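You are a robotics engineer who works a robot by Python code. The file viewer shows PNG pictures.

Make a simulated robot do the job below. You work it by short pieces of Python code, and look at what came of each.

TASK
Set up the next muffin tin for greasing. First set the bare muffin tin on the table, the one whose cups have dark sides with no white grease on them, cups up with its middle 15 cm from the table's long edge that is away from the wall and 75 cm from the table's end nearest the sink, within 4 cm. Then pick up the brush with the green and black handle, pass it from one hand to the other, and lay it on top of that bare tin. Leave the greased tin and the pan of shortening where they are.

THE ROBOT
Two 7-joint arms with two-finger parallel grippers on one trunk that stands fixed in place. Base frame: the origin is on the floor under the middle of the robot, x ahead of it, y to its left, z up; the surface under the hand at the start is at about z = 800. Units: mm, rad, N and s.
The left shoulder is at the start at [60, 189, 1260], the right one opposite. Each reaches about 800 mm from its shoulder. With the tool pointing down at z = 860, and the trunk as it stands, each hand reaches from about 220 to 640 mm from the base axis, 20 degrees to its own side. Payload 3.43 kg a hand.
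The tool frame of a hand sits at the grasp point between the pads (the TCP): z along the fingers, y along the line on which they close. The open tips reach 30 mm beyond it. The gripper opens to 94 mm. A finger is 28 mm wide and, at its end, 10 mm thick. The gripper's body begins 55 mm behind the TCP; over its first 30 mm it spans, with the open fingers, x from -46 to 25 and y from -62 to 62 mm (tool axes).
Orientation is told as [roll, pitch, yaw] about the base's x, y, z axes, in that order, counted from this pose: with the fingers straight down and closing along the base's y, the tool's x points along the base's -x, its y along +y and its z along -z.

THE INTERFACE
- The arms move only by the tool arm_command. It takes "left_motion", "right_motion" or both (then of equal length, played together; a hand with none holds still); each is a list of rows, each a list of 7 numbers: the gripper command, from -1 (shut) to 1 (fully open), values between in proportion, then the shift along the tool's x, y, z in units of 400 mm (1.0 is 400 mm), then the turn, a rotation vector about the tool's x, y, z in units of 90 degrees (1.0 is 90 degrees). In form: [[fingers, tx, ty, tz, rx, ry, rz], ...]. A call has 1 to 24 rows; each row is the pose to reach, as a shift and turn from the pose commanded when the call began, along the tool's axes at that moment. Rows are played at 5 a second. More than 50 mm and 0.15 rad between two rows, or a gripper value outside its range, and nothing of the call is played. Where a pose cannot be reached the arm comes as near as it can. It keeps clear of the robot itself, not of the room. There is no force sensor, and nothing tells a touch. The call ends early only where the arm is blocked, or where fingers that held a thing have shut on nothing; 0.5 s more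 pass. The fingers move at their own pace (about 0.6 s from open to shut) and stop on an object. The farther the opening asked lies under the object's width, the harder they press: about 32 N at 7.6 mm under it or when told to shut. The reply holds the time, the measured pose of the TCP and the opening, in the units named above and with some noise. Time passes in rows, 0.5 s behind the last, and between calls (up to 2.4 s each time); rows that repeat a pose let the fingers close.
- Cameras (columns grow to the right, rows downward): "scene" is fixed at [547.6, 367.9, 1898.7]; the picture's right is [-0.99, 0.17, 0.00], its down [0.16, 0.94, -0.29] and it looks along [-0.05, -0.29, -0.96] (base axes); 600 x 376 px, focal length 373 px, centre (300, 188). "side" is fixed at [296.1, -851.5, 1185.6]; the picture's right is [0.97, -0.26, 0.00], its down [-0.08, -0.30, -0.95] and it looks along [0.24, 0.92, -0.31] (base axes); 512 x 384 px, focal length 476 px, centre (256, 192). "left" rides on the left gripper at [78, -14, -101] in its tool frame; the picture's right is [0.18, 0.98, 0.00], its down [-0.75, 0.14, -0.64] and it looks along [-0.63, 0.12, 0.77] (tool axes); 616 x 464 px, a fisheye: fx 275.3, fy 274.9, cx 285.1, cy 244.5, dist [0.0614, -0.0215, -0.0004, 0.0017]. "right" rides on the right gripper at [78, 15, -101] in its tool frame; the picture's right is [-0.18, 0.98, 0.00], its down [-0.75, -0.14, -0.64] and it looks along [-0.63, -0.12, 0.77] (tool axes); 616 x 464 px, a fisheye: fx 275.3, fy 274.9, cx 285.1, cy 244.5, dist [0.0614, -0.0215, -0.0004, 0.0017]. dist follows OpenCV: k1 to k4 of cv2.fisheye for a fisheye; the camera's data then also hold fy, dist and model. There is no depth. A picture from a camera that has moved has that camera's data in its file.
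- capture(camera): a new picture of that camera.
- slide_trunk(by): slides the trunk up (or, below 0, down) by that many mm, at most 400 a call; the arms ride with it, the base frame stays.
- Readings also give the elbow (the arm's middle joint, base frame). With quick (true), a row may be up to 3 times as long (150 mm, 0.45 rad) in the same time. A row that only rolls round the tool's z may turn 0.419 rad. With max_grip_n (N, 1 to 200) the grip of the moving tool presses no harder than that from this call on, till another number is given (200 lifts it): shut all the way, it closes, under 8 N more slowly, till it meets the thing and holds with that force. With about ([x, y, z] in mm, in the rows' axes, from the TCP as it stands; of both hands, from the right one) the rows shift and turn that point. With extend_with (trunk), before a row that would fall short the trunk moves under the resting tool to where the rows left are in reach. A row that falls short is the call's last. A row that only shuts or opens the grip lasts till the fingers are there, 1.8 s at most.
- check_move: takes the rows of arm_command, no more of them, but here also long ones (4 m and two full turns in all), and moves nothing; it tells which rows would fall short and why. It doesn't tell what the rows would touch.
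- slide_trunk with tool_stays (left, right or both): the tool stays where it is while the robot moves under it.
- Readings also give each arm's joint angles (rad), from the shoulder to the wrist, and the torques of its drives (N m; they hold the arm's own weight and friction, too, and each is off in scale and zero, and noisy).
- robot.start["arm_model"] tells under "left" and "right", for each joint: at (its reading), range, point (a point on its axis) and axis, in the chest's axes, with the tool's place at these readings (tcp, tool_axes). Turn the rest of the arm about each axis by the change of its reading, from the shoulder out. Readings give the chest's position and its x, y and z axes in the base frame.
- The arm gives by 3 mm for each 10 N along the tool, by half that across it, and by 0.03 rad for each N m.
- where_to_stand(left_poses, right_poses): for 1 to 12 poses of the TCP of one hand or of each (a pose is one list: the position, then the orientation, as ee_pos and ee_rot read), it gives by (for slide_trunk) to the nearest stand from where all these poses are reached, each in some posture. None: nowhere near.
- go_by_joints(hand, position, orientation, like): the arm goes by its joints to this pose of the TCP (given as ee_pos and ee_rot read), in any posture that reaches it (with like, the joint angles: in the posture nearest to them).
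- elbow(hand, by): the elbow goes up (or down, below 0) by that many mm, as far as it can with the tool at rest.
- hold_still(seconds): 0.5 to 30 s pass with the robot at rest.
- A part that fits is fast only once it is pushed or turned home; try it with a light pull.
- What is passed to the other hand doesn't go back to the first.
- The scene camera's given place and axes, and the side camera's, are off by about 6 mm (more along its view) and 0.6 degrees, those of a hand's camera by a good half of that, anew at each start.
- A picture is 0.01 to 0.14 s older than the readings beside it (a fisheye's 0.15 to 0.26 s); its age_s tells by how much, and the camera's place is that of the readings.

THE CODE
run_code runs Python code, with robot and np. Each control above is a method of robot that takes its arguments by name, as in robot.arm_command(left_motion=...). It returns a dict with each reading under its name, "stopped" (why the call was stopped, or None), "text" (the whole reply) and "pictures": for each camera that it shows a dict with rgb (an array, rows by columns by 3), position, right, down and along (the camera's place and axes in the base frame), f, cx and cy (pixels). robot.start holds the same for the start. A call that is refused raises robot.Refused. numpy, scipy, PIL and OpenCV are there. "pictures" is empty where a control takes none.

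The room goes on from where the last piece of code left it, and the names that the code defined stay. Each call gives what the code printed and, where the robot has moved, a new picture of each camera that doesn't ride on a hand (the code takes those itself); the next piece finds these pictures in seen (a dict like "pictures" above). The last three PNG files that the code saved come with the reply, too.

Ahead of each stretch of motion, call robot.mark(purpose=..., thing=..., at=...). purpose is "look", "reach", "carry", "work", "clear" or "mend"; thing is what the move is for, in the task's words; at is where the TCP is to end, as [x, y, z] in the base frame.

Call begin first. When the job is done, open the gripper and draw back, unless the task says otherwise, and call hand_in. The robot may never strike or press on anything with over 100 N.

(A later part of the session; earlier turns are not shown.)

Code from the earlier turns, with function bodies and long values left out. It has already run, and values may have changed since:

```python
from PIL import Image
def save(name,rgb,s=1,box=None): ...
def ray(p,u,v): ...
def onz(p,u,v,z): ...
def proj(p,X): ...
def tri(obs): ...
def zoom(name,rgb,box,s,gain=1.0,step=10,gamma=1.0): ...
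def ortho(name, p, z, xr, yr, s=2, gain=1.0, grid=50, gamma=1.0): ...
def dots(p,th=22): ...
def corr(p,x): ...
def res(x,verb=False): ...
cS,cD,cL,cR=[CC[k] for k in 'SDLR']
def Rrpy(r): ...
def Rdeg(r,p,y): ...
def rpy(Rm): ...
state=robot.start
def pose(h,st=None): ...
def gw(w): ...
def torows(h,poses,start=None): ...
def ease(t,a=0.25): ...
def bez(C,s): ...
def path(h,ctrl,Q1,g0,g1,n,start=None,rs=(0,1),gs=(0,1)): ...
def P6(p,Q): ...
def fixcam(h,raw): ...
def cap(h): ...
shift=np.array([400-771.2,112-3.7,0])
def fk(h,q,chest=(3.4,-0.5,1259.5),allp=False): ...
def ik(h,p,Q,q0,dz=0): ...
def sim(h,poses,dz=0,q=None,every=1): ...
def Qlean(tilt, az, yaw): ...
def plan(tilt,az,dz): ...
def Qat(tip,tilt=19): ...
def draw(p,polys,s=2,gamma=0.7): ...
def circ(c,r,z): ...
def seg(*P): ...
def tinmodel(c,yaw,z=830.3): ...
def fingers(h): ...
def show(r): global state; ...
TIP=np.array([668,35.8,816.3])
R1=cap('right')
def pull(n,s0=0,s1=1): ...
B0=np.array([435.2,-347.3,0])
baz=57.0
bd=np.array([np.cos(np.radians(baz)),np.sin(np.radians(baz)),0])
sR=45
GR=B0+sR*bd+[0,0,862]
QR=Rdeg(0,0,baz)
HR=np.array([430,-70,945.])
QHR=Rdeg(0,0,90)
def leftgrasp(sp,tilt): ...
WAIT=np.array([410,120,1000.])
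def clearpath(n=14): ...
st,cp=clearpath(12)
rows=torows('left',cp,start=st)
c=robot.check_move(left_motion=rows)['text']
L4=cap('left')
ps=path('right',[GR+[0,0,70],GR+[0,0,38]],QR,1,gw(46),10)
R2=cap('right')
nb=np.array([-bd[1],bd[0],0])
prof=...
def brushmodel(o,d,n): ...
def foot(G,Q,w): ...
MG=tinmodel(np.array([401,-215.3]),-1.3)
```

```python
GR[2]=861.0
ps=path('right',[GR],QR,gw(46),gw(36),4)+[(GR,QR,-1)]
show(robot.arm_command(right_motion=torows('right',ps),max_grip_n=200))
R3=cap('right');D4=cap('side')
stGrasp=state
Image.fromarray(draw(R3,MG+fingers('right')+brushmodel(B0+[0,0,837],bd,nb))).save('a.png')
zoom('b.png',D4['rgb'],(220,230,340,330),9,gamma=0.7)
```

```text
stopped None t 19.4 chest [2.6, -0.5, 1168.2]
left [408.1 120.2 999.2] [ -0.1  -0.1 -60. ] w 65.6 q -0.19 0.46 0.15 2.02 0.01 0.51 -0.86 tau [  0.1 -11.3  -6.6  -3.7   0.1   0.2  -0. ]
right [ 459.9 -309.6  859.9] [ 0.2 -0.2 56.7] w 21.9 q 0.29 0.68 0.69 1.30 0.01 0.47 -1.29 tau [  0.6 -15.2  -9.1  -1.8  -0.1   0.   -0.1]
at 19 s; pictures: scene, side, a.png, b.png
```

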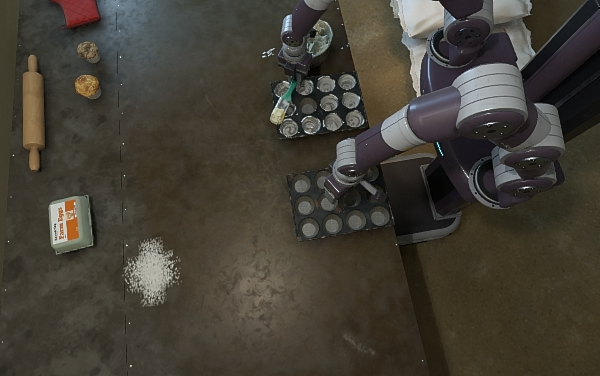

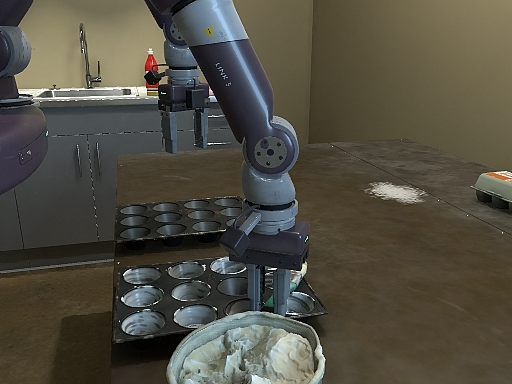

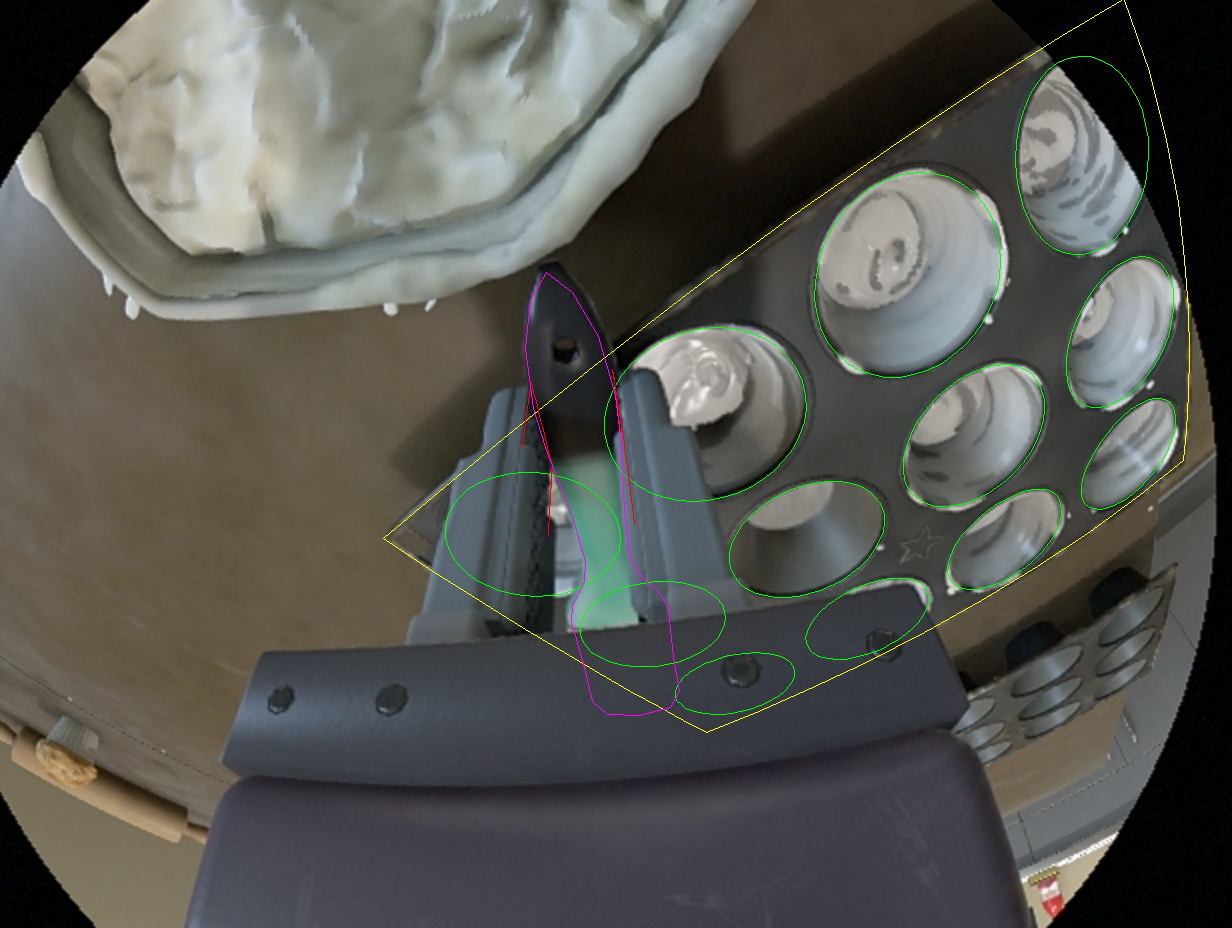

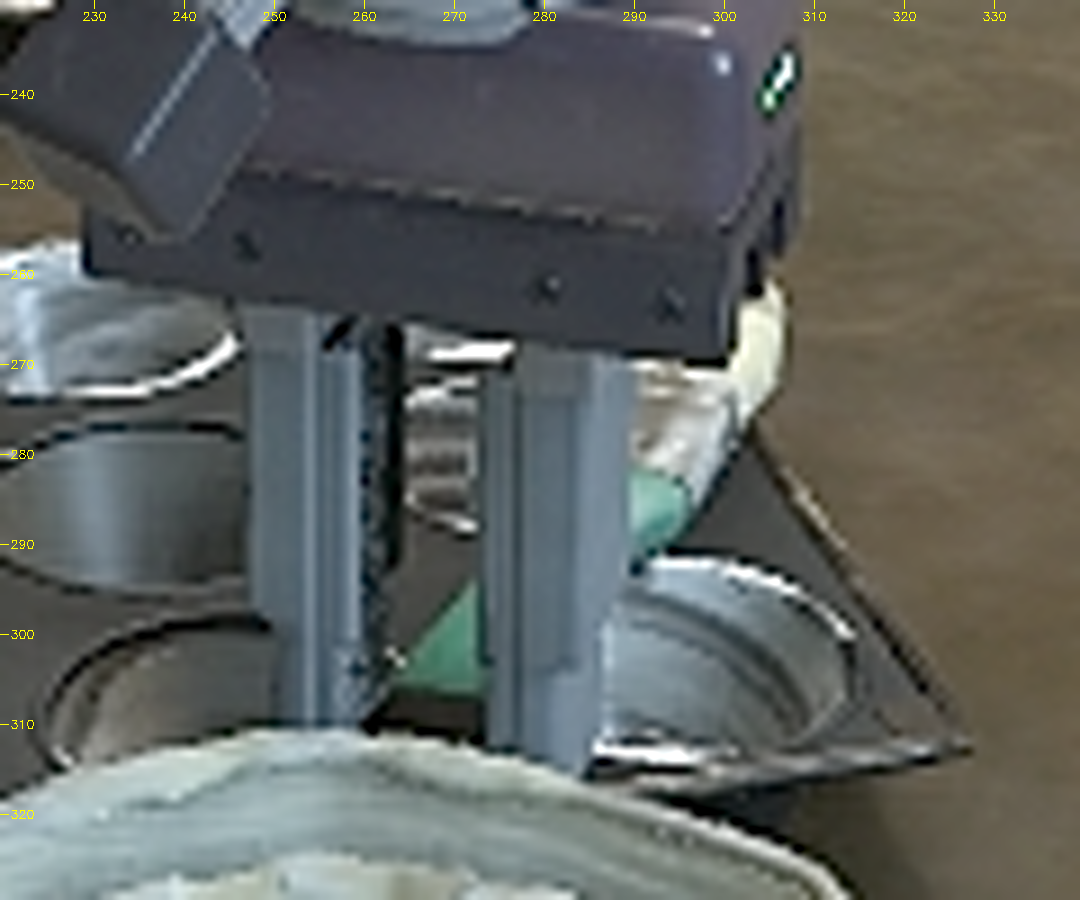

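```python
robot.mark(purpose='carry',thing='brush with the green and black handle',at=list(map(float,HR)))
ps=path('right',[GR+[0,0,25],GR+[0,6,45]],QR,-1,-1,4)
show(robot.arm_command(right_motion=torows('right',ps)))
pg,Qg_=pose('right',stGrasp)
BR=(Qg_.T@(B0+[0,0,837]-pg),Qg_.T@bd,Qg_.T@nb)
def held(h,Bx):
    p,Q=pose(h);return p+Q@Bx[0],Q@Bx[1],Q@Bx[2]
R4=cap('right');D5=cap('side');S5=cap('scene')
bm=brushmodel(*held('right',BR))
Image.fromarray(draw(R4,MG+bm)).save('a.png')
Image.fromarray(draw(D5,bm,8)[200*8:330*8,210*8:350*8]).save('b.png')
Image.fromarray(draw(S5,bm,8)[40*8:150*8,240*8:380*8]).save('c.png')
```

```text
stopped None t 20.8 chest [2.7, -0.5, 1168.2]
left [408.2 120.1 999.2] [ -0.1  -0.1 -60. ] w 65.6 q -0.19 0.46 0.15 2.02 0.01 0.51 -0.86 tau [ -0.5 -11.5  -6.2  -3.6   0.2   0.1  -0. ]
right [ 460.8 -303.1  906.6] [ 0.1  0.4 57.2] w 21.9 q 0.27 0.56 0.67 1.37 -0.01 0.55 -1.26 tau [  0.7 -14.7  -9.7  -2.7  -0.    0.   -0.1]
at 21 s; pictures: scene, side, a.png, b.png, c.png
```

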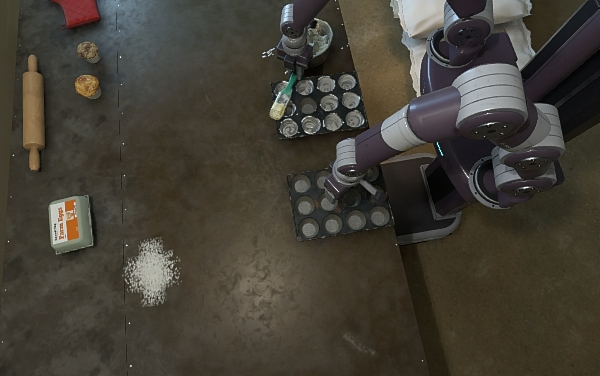

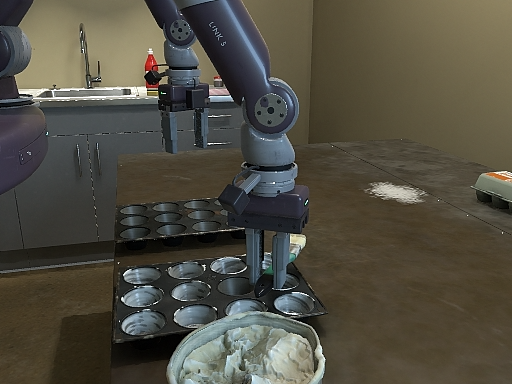

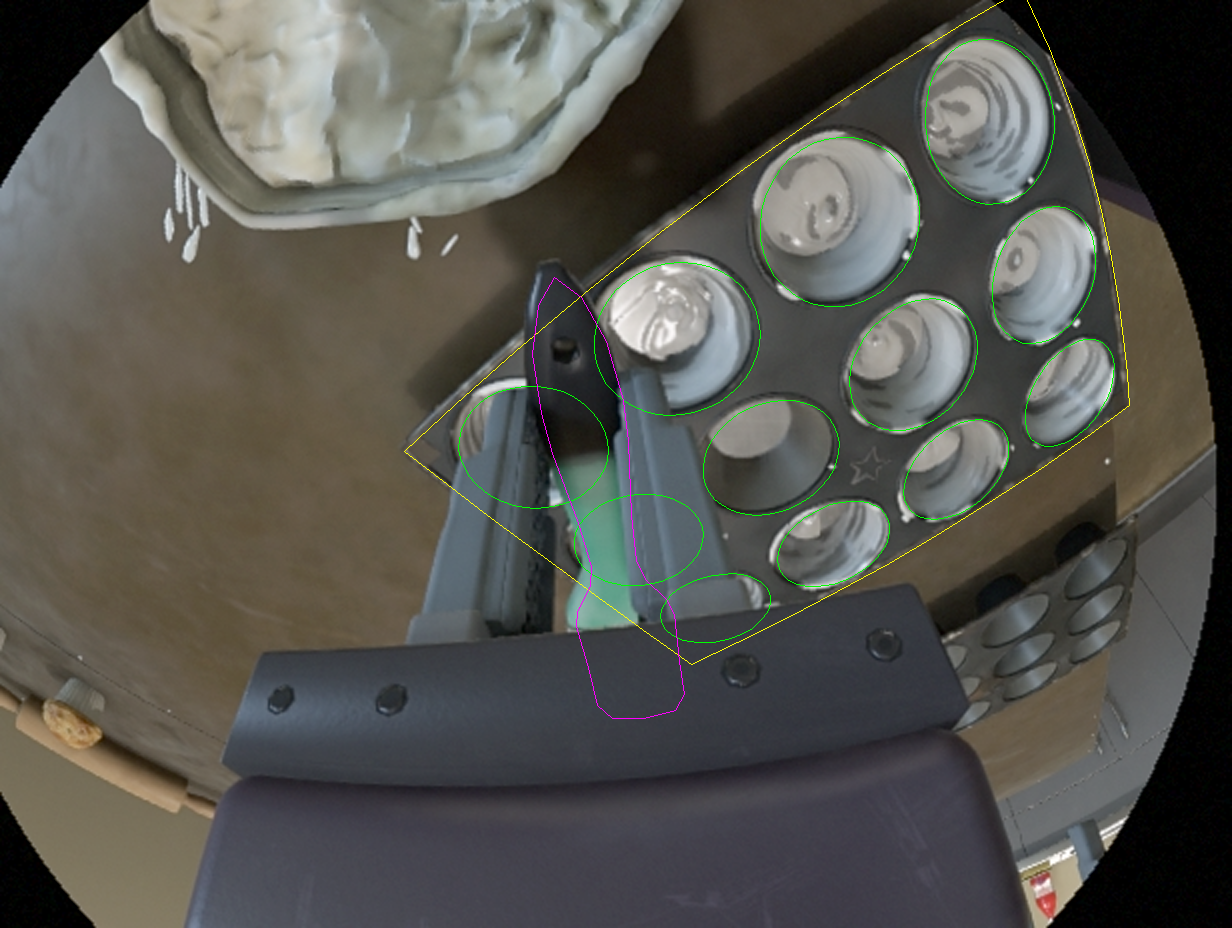

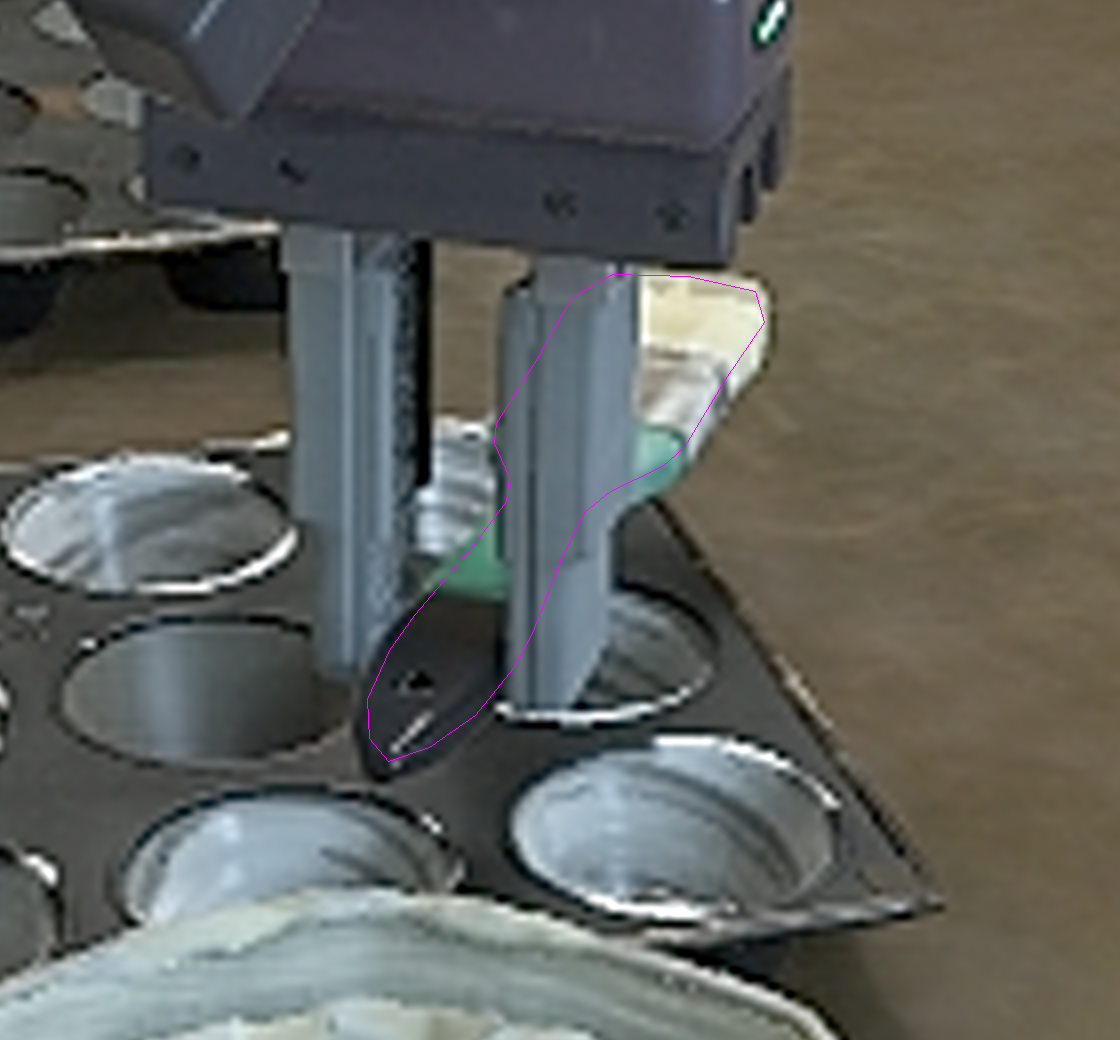

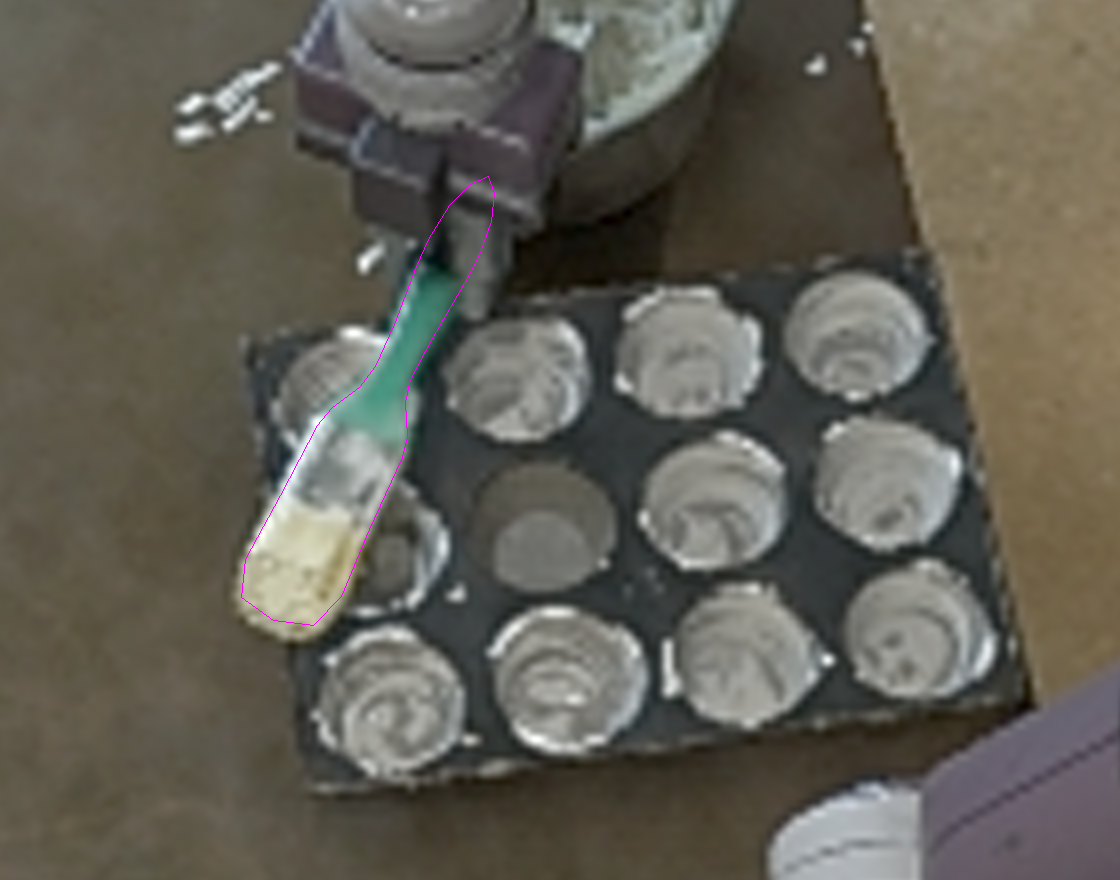

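```python
GL,QL=leftgrasp(94,13)
rp=path('right',[[450,-220,942],HR],QHR,-1,-1,12)
lp=path('left',[GL-48*QL[:,2]+[0,30,10],GL-48*QL[:,2]],QL,gw(65),gw(65),12)
c=robot.check_move(left_motion=torows('left',lp),right_motion=torows('right',rp))['text'];print(c);assert c.startswith('every')
show(robot.arm_command(left_motion=torows('left',lp),right_motion=torows('right',rp)))
L6=cap('left');R6=cap('right');D6=cap('side');S6=cap('scene')
bm=brushmodel(*held('right',BR));print(held('right',BR))
Image.fromarray(draw(L6,bm+fingers('left')+fingers('right')+foot(GL,QL,65))).save('a.png')
Image.fromarray(draw(D6,bm,6)[60*6:260*6,130*6:300*6]).save('b.png')
Image.fromarray(draw(R6,bm)).save('c.png')
```

```text
every row is in reach
stopped None t 24.5 chest [2.6, 0.2, 1168.2]
left [430.1  43.5 992.7] [  0.2 -13.1 -90.1] w 65.6 q -0.26 0.53 0.18 1.88 0.44 0.54 -1.69 tau [  0.2 -12.9  -6.5  -4.1   0.3   0.1  -0. ]
right [428.4 -70.8 945.4] [-0.5  0.2 90.1] w 21.9 q -0.32 0.38 0.69 1.53 -0.01 0.54 -1.25 tau [  0.8 -13.5  -9.4  -2.3   0.   -0.   -0.1]
(array([ 428.8, -116. ,  922.8]), array([-0.,  1., -0.]), array([-1., -0., -0.]))
at 24 s; pictures: scene, side, a.png, b.png, c.png
```

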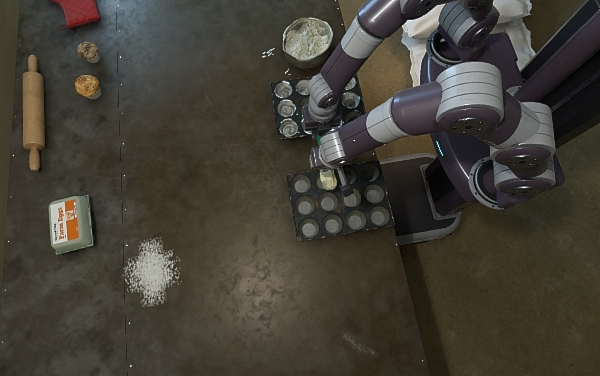

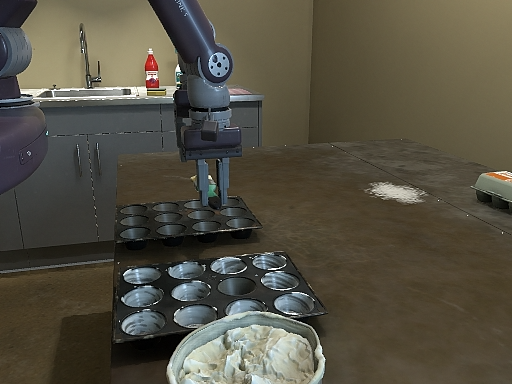

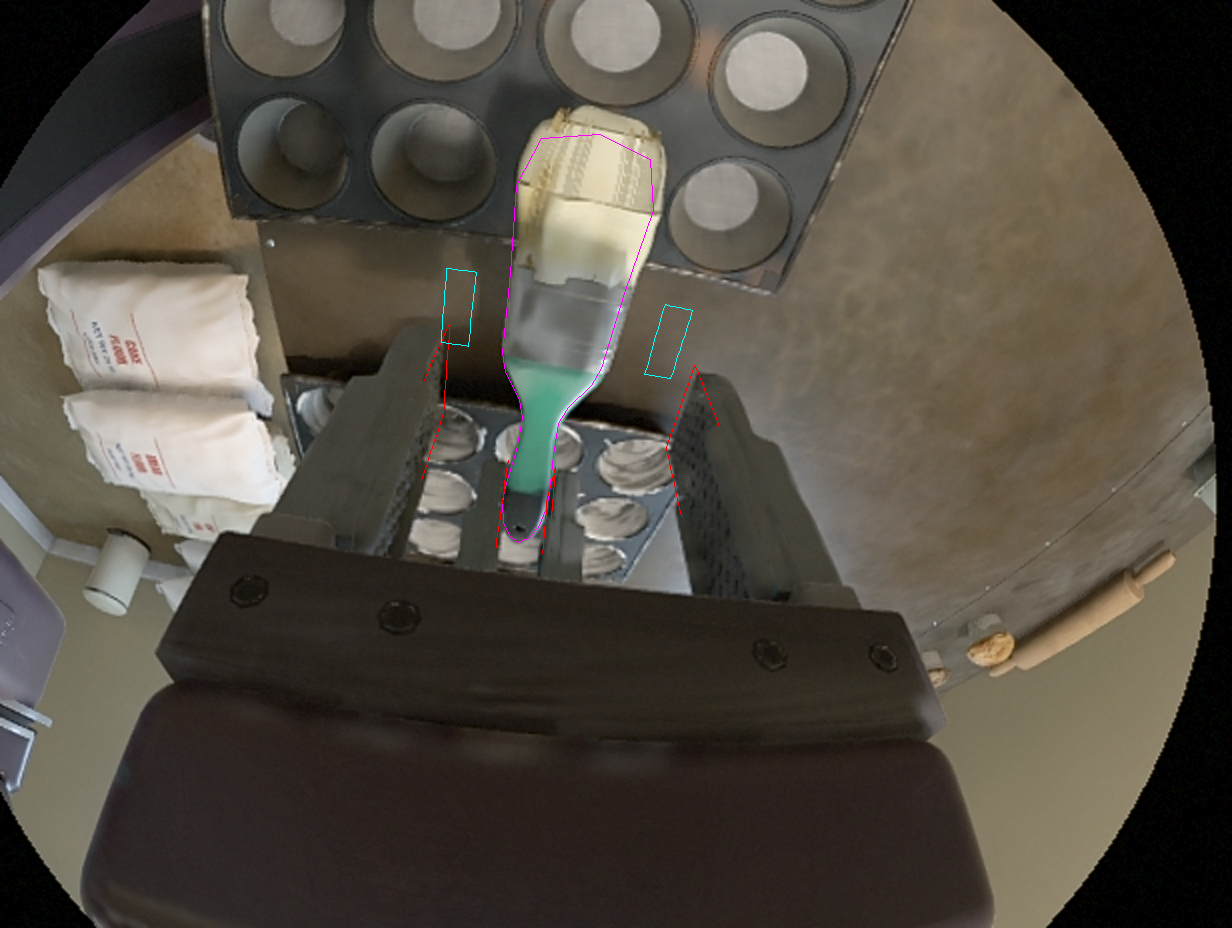

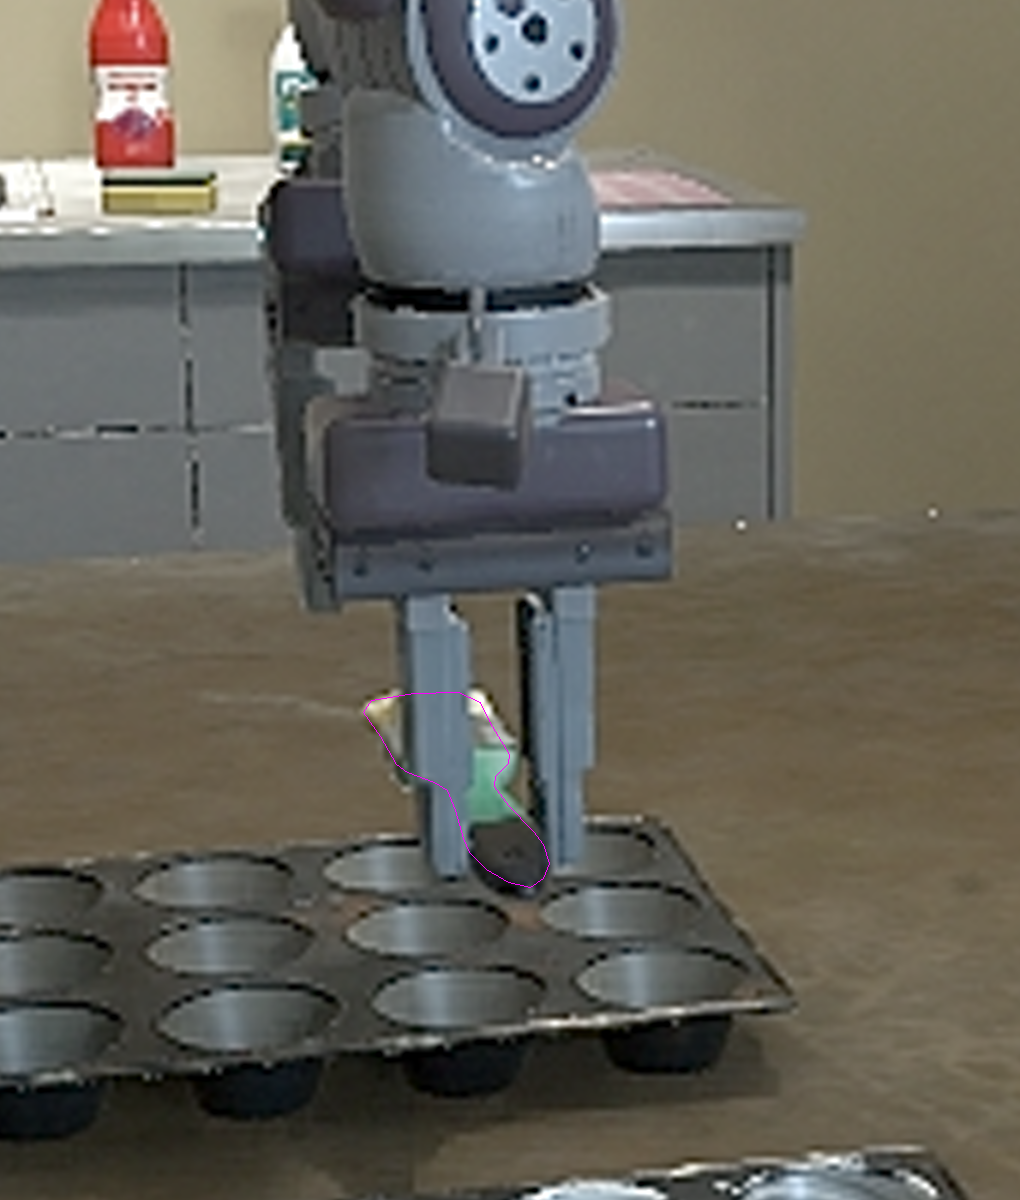

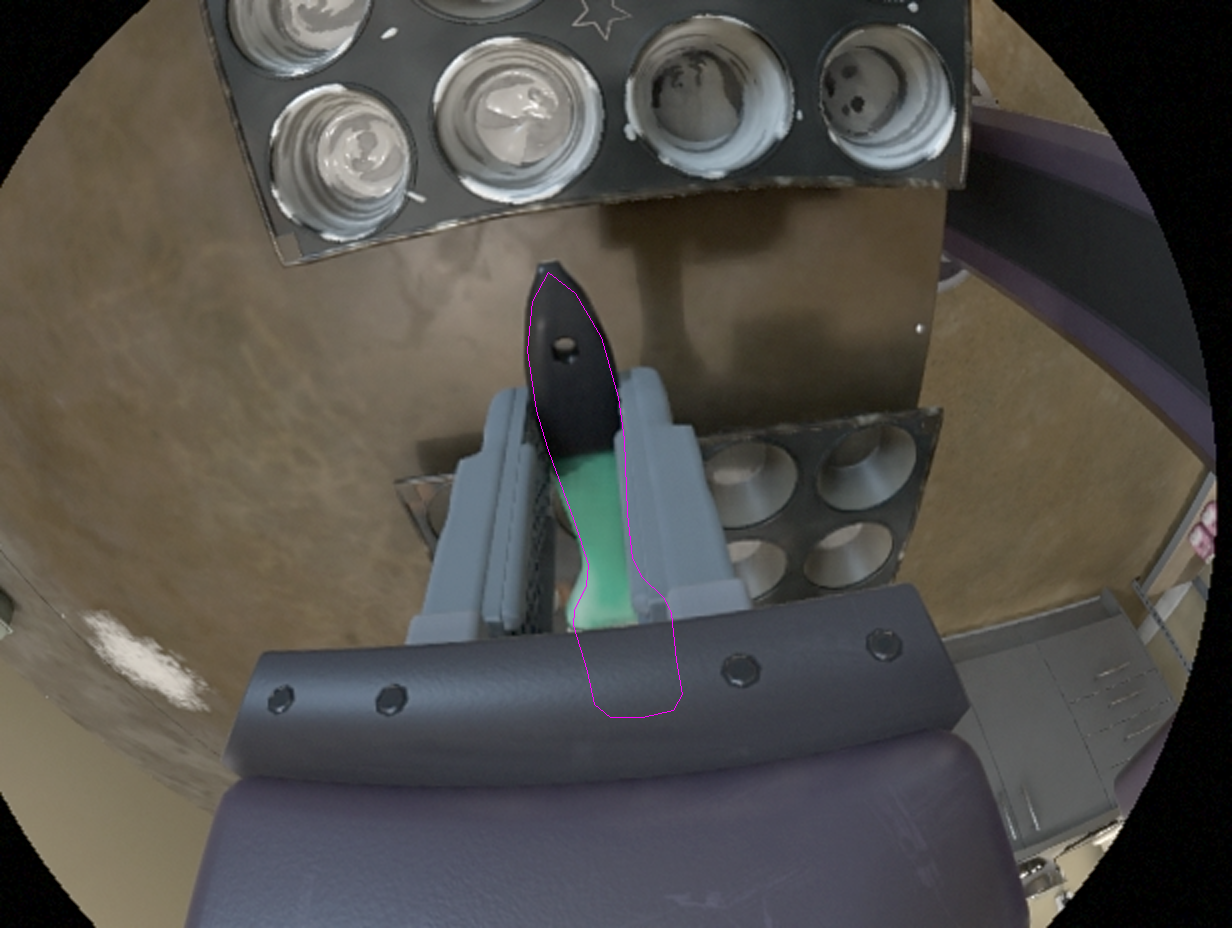

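```python
o,d,n=held('right',BR);print(o+141*d)
GL=np.array([429.5,25,917.3])-30*QL[:,2]
ps=path('left',[GL],QL,gw(65),gw(52),4)+[(GL,QL,-1)]
c=robot.check_move(left_motion=torows('left',ps))['text'];print(c);assert c.startswith('every')
robot.mark(purpose='reach',thing='brush with the green and black handle',at=list(map(float,GL)))
show(robot.arm_command(left_motion=torows('left',ps),max_grip_n=28));print(GL)
L7=cap('left');R7=cap('right');D7=cap('side')
o,d,n=held('right',BR);p,Q=pose('left');BL=(Q.T@(o-p),Q.T@d,Q.T@n);print(BL[0],BL[1]*100,BL[2]*100)
bm=brushmodel(o,d,n)
Image.fromarray(draw(L7,bm+fingers('left'))).save('a.png')
Image.fromarray(draw(D7,bm,8)[130*8:230*8,160*8:270*8]).save('b.png')
Image.fromarray(draw(R7,bm)).save('c.png')
```

```text
[427.9  25.  921.8]
every row is in reach
stopped None t 27.2 chest [2.7, 0.2, 1168.2]
left [430.8  31.9 946.7] [ -0.5 -13.1 -90.1] w 37.3 q -0.29 0.62 0.24 1.82 0.53 0.45 -1.76 tau [ -0.9 -14.2  -7.5  -4.4   0.5   0.    0.1]
right [428.5 -71.3 945.5] [-0.1  0.1 90.1] w 21.9 q -0.31 0.38 0.68 1.53 -0.01 0.54 -1.25 tau [ -0.3 -12.8  -9.2  -2.6   0.2   0.2  -0.2]
[429.5  31.7 946.5]
[-139.1   -1.3   57. ] [ 97.5  -1.1 -22.3] [  -0.8 -100.     1.5]
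at 27 s; pictures: scene, side, a.png, b.png, c.png
```

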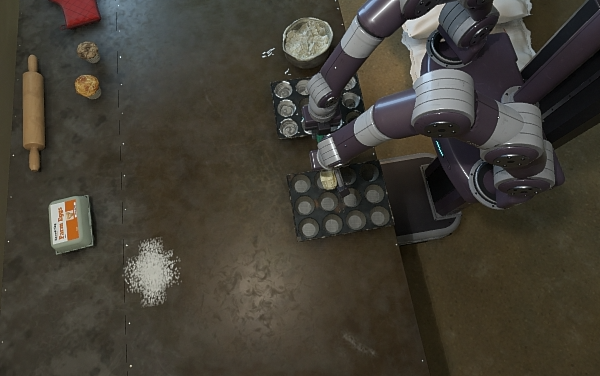

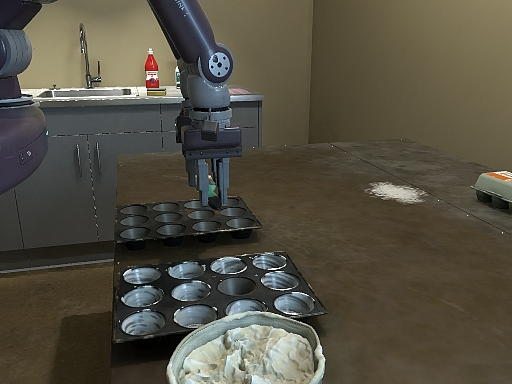

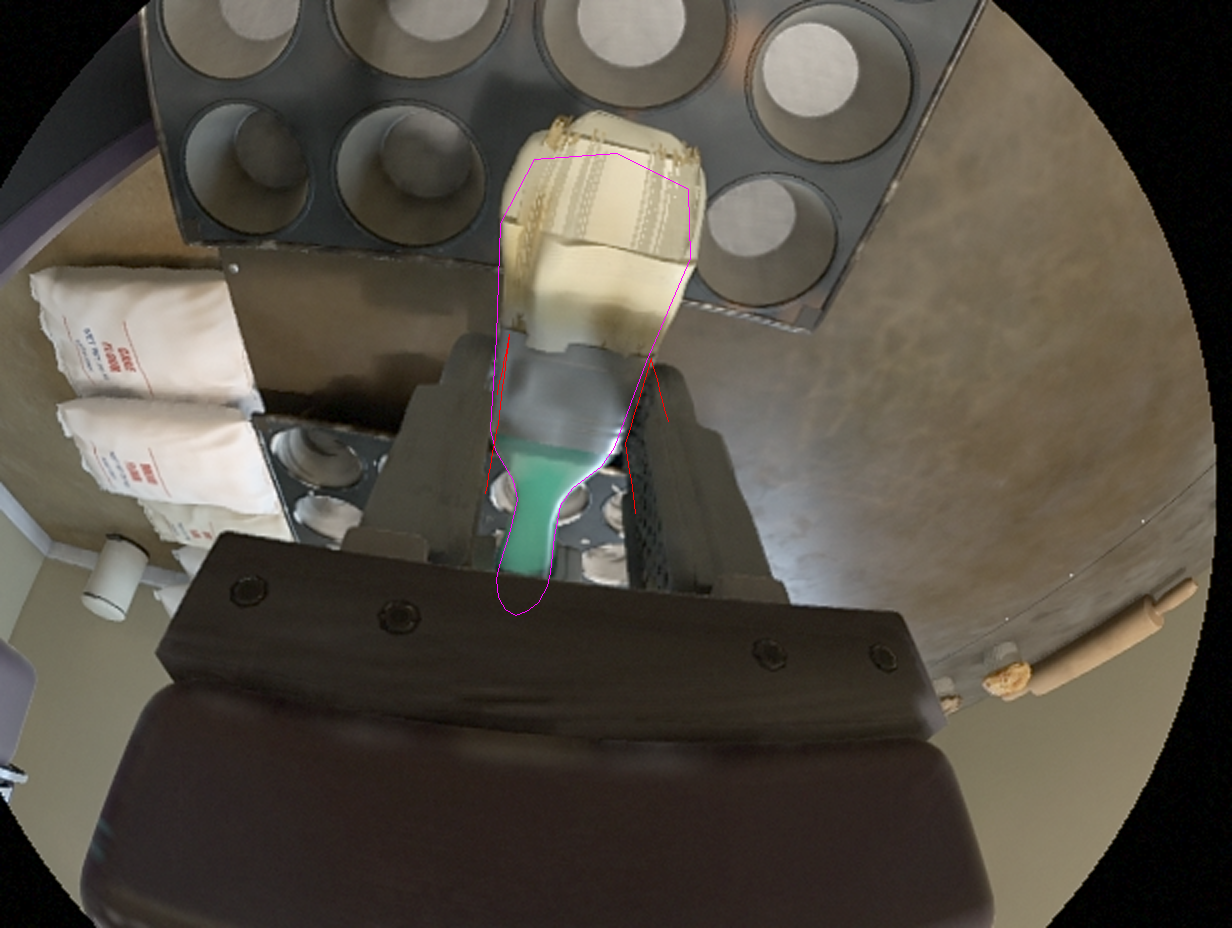

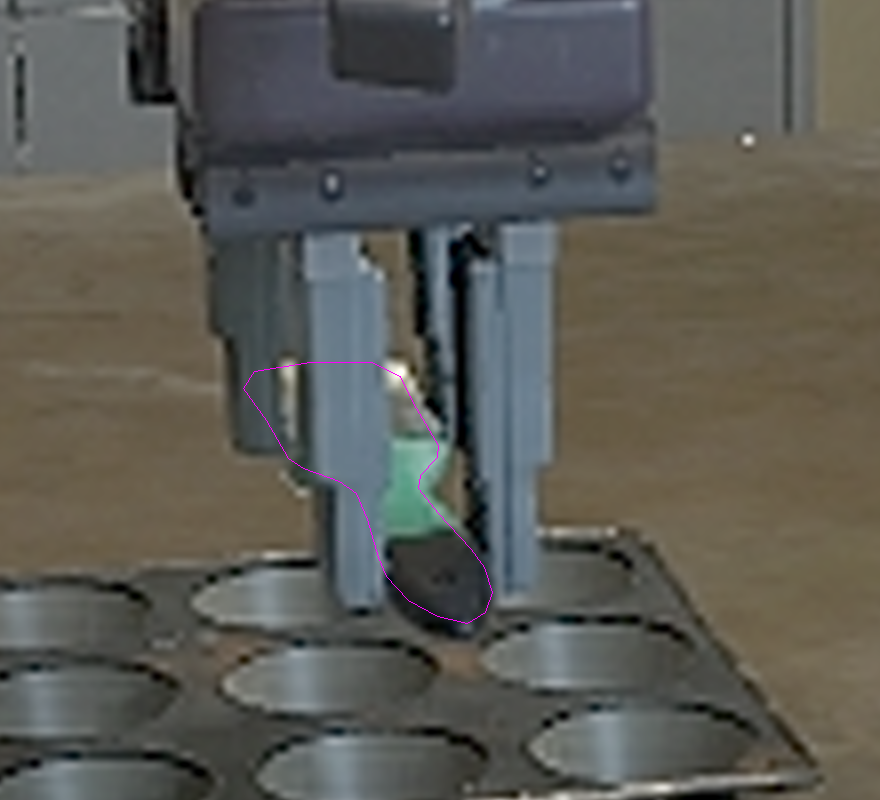

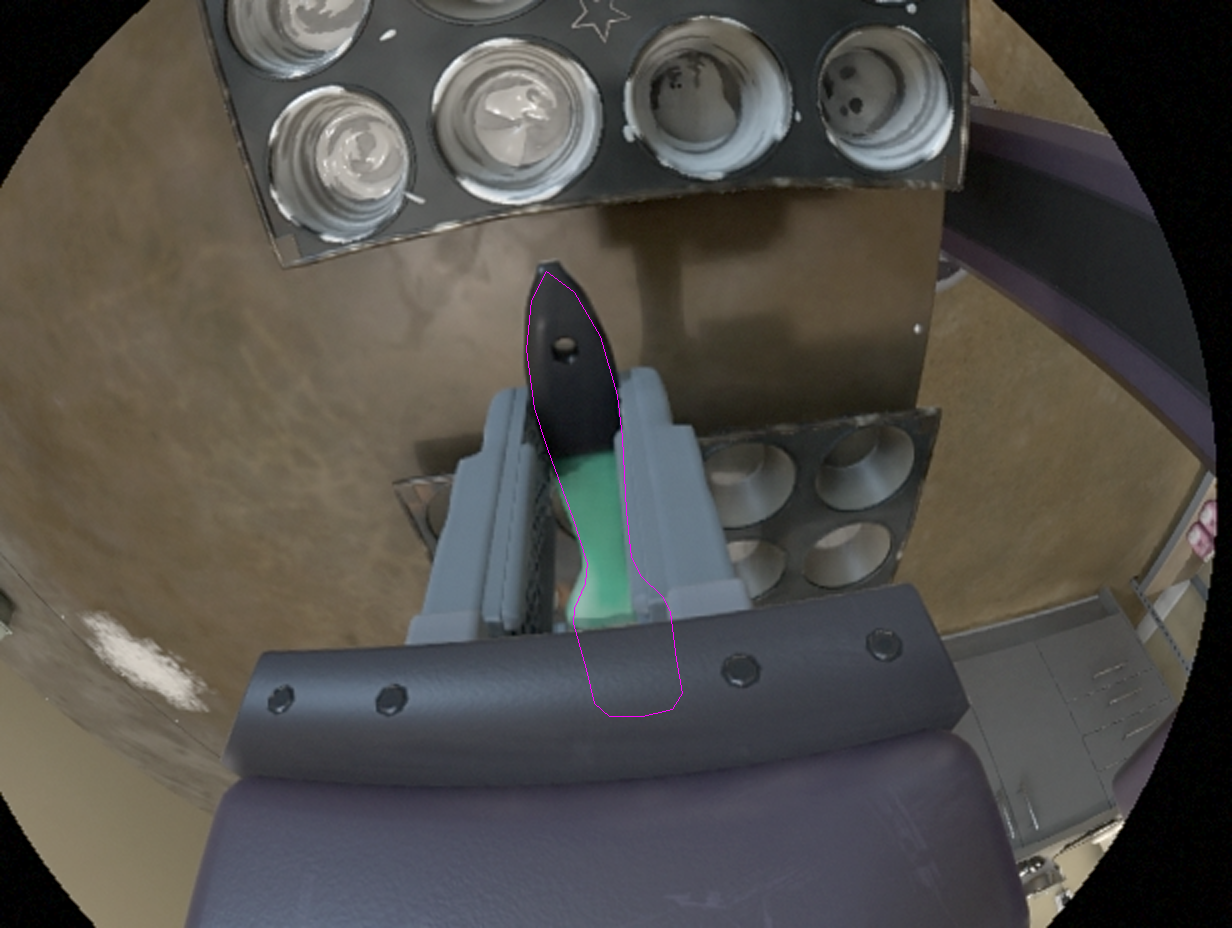

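```python
p,Q=pose('right');END_R=np.array([430,-220,1000.])
ps=[(p,Q,gw(60))]+path('right',[p+[0,-45,30],END_R],Rdeg(0,0,70),gw(60),gw(80),7,rs=(0.25,1))
rows=torows('right',ps)
c=robot.check_move(right_motion=rows)['text'];print(c);assert c.startswith('every')
robot.mark(purpose='clear',thing='brush with the green and black handle',at=list(map(float,END_R)))
show(robot.arm_command(right_motion=rows))
L8=cap('left');R8=cap('right');D8=cap('side');S8=cap('scene')
o,d,n=held('left',BL);print(o,d*100,n*100)
bm=brushmodel(o,d,n);MT=tinmodel(np.array([394.5,109]),1.1)
Image.fromarray(draw(L8,bm+MT)).save('a.png')
Image.fromarray(draw(D8,bm,8)[130*8:230*8,160*8:270*8]).save('b.png')
Image.fromarray(draw(R8,bm+MT)).save('c.png')
```

```text
every row is in reach
stopped None t 29.6 chest [2.7, -0.1, 1168.2]
left [429.9  31.  947.2] [ -0.3 -13.2 -90.2] w 37.3 q -0.29 0.62 0.24 1.82 0.53 0.44 -1.76 tau [ -0.4 -13.9  -6.8  -3.4   0.3   0.1   0. ]
right [ 429.9 -220.3  998.5] [-0.2 -0.2 70. ] w 79.1 q 0.08 0.22 0.64 1.63 0.01 0.63 -1.31 tau [  0.4 -11.8  -9.2  -2.8  -0.    0.1  -0.1]
[ 427.7 -117.4  923.4] [ -0.6 100.   -0.5] [-100.    -0.6   -0.8]
at 30 s; pictures: scene, side, a.png, b.png, c.png
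```

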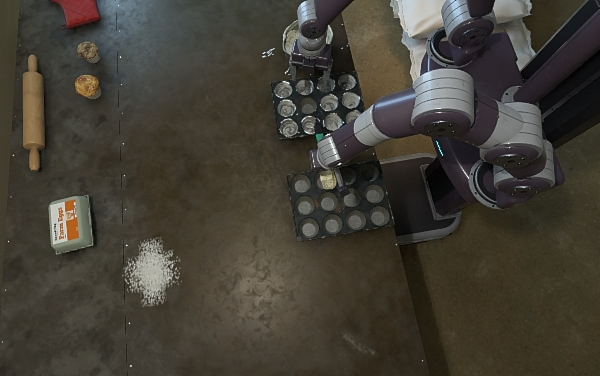

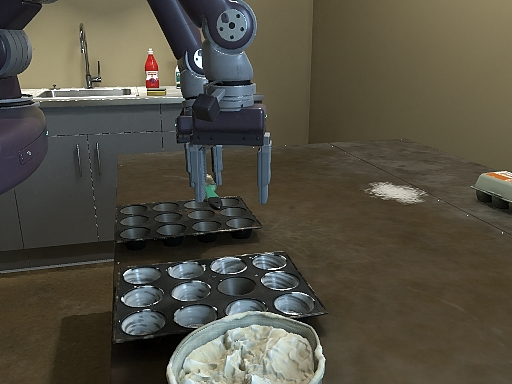

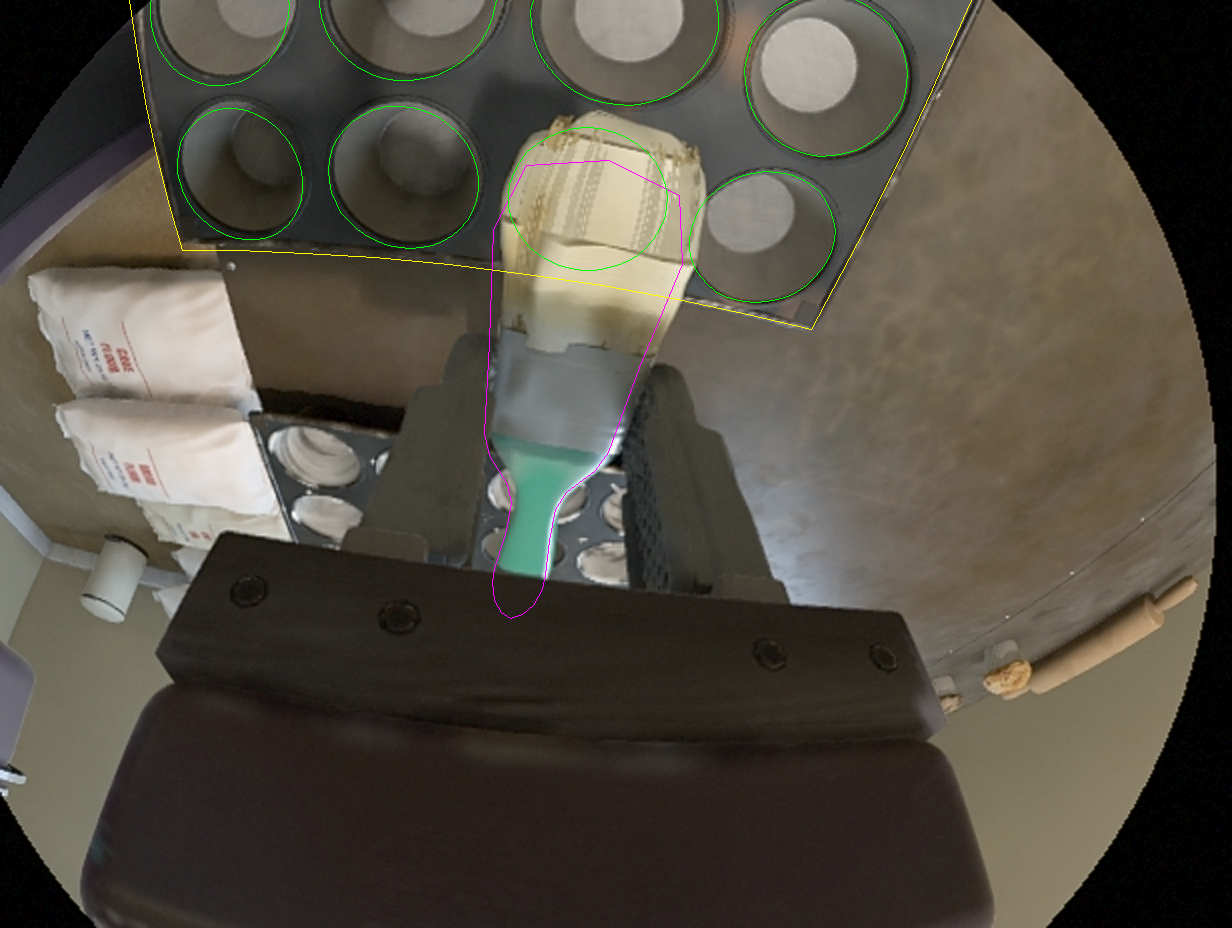

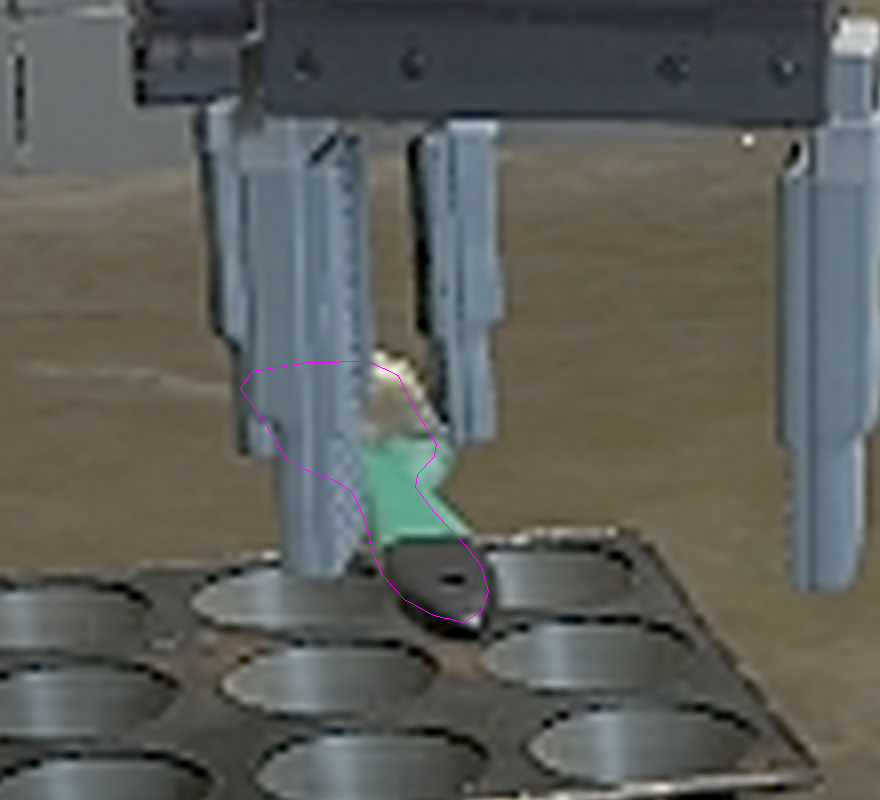

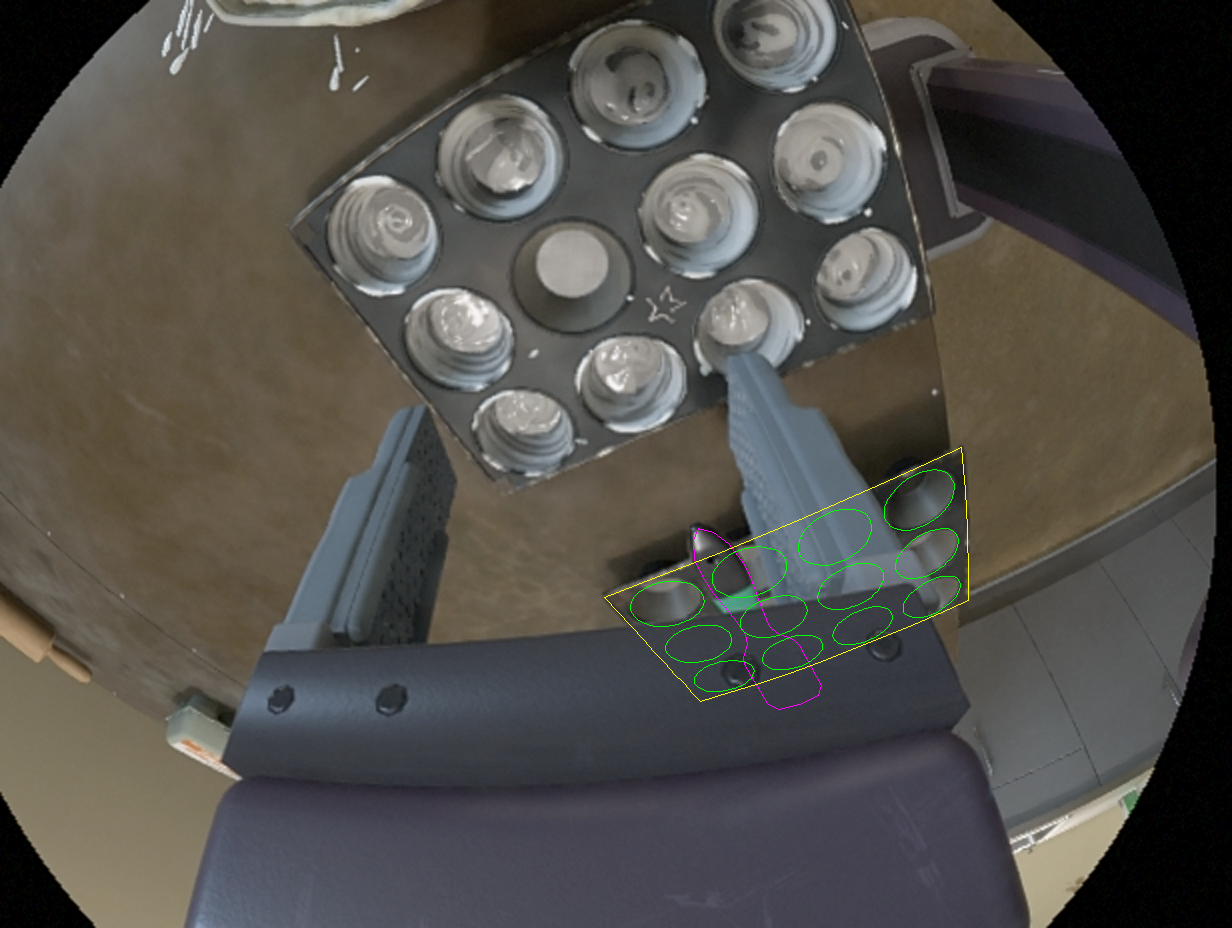

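```python
QP=Qlean(13,-89,-89);PLACE=np.array([394.6,146,832.6])-30*QP[:,2];print(PLACE)
ps=path('left',[[410,110,947],PLACE+[0,0,55],PLACE+[0,0,18],PLACE],QP,-1,-1,11)
rows=torows('left',ps)
c=robot.check_move(left_motion=rows)['text'];print(c);assert c.startswith('every')
robot.mark(purpose='carry',thing='brush with the green and black handle',at=list(map(float,PLACE)))
show(robot.arm_command(left_motion=rows))
L9=cap('left');D9=cap('side');S9=cap('scene')
o,d,n=held('left',BL);print(o,o+141*d)
bm=brushmodel(o,d,n)
Image.fromarray(draw(L9,bm+MT)).save('a.png')
Image.fromarray(draw(D9,bm,8)[170*8:260*8,110*8:270*8]).save('b.png')
Image.fromarray(draw(S9,bm,8)[140*8:260*8,270*8:420*8]).save('c.png')
```

```text
[394.5 152.7 861.8]
every row is in reach
stopped None t 32.1 chest [1.3, -1.4, 1172.3]
left [393.4 151.6 863.5] [  0.2 -12.8 -88.9] w 37.3 q 0.03 0.59 0.63 1.74 0.91 0.28 -2.47 tau [ 0.6 -9.1 -4.5 -1.1  0.1 -0.1 -0. ]
right [ 429.  -219.6  998. ] [-0.2 -0.2 70.1] w 79.1 q 0.08 0.23 0.65 1.63 0.01 0.63 -1.31 tau [  0.3 -10.9  -9.4  -2.8  -0.1   0.1  -0.1]
[395.1   3.4 838.8] [390.8 144.3 838.9]
at 32 s; pictures: scene, side, a.png, b.png, c.png
```

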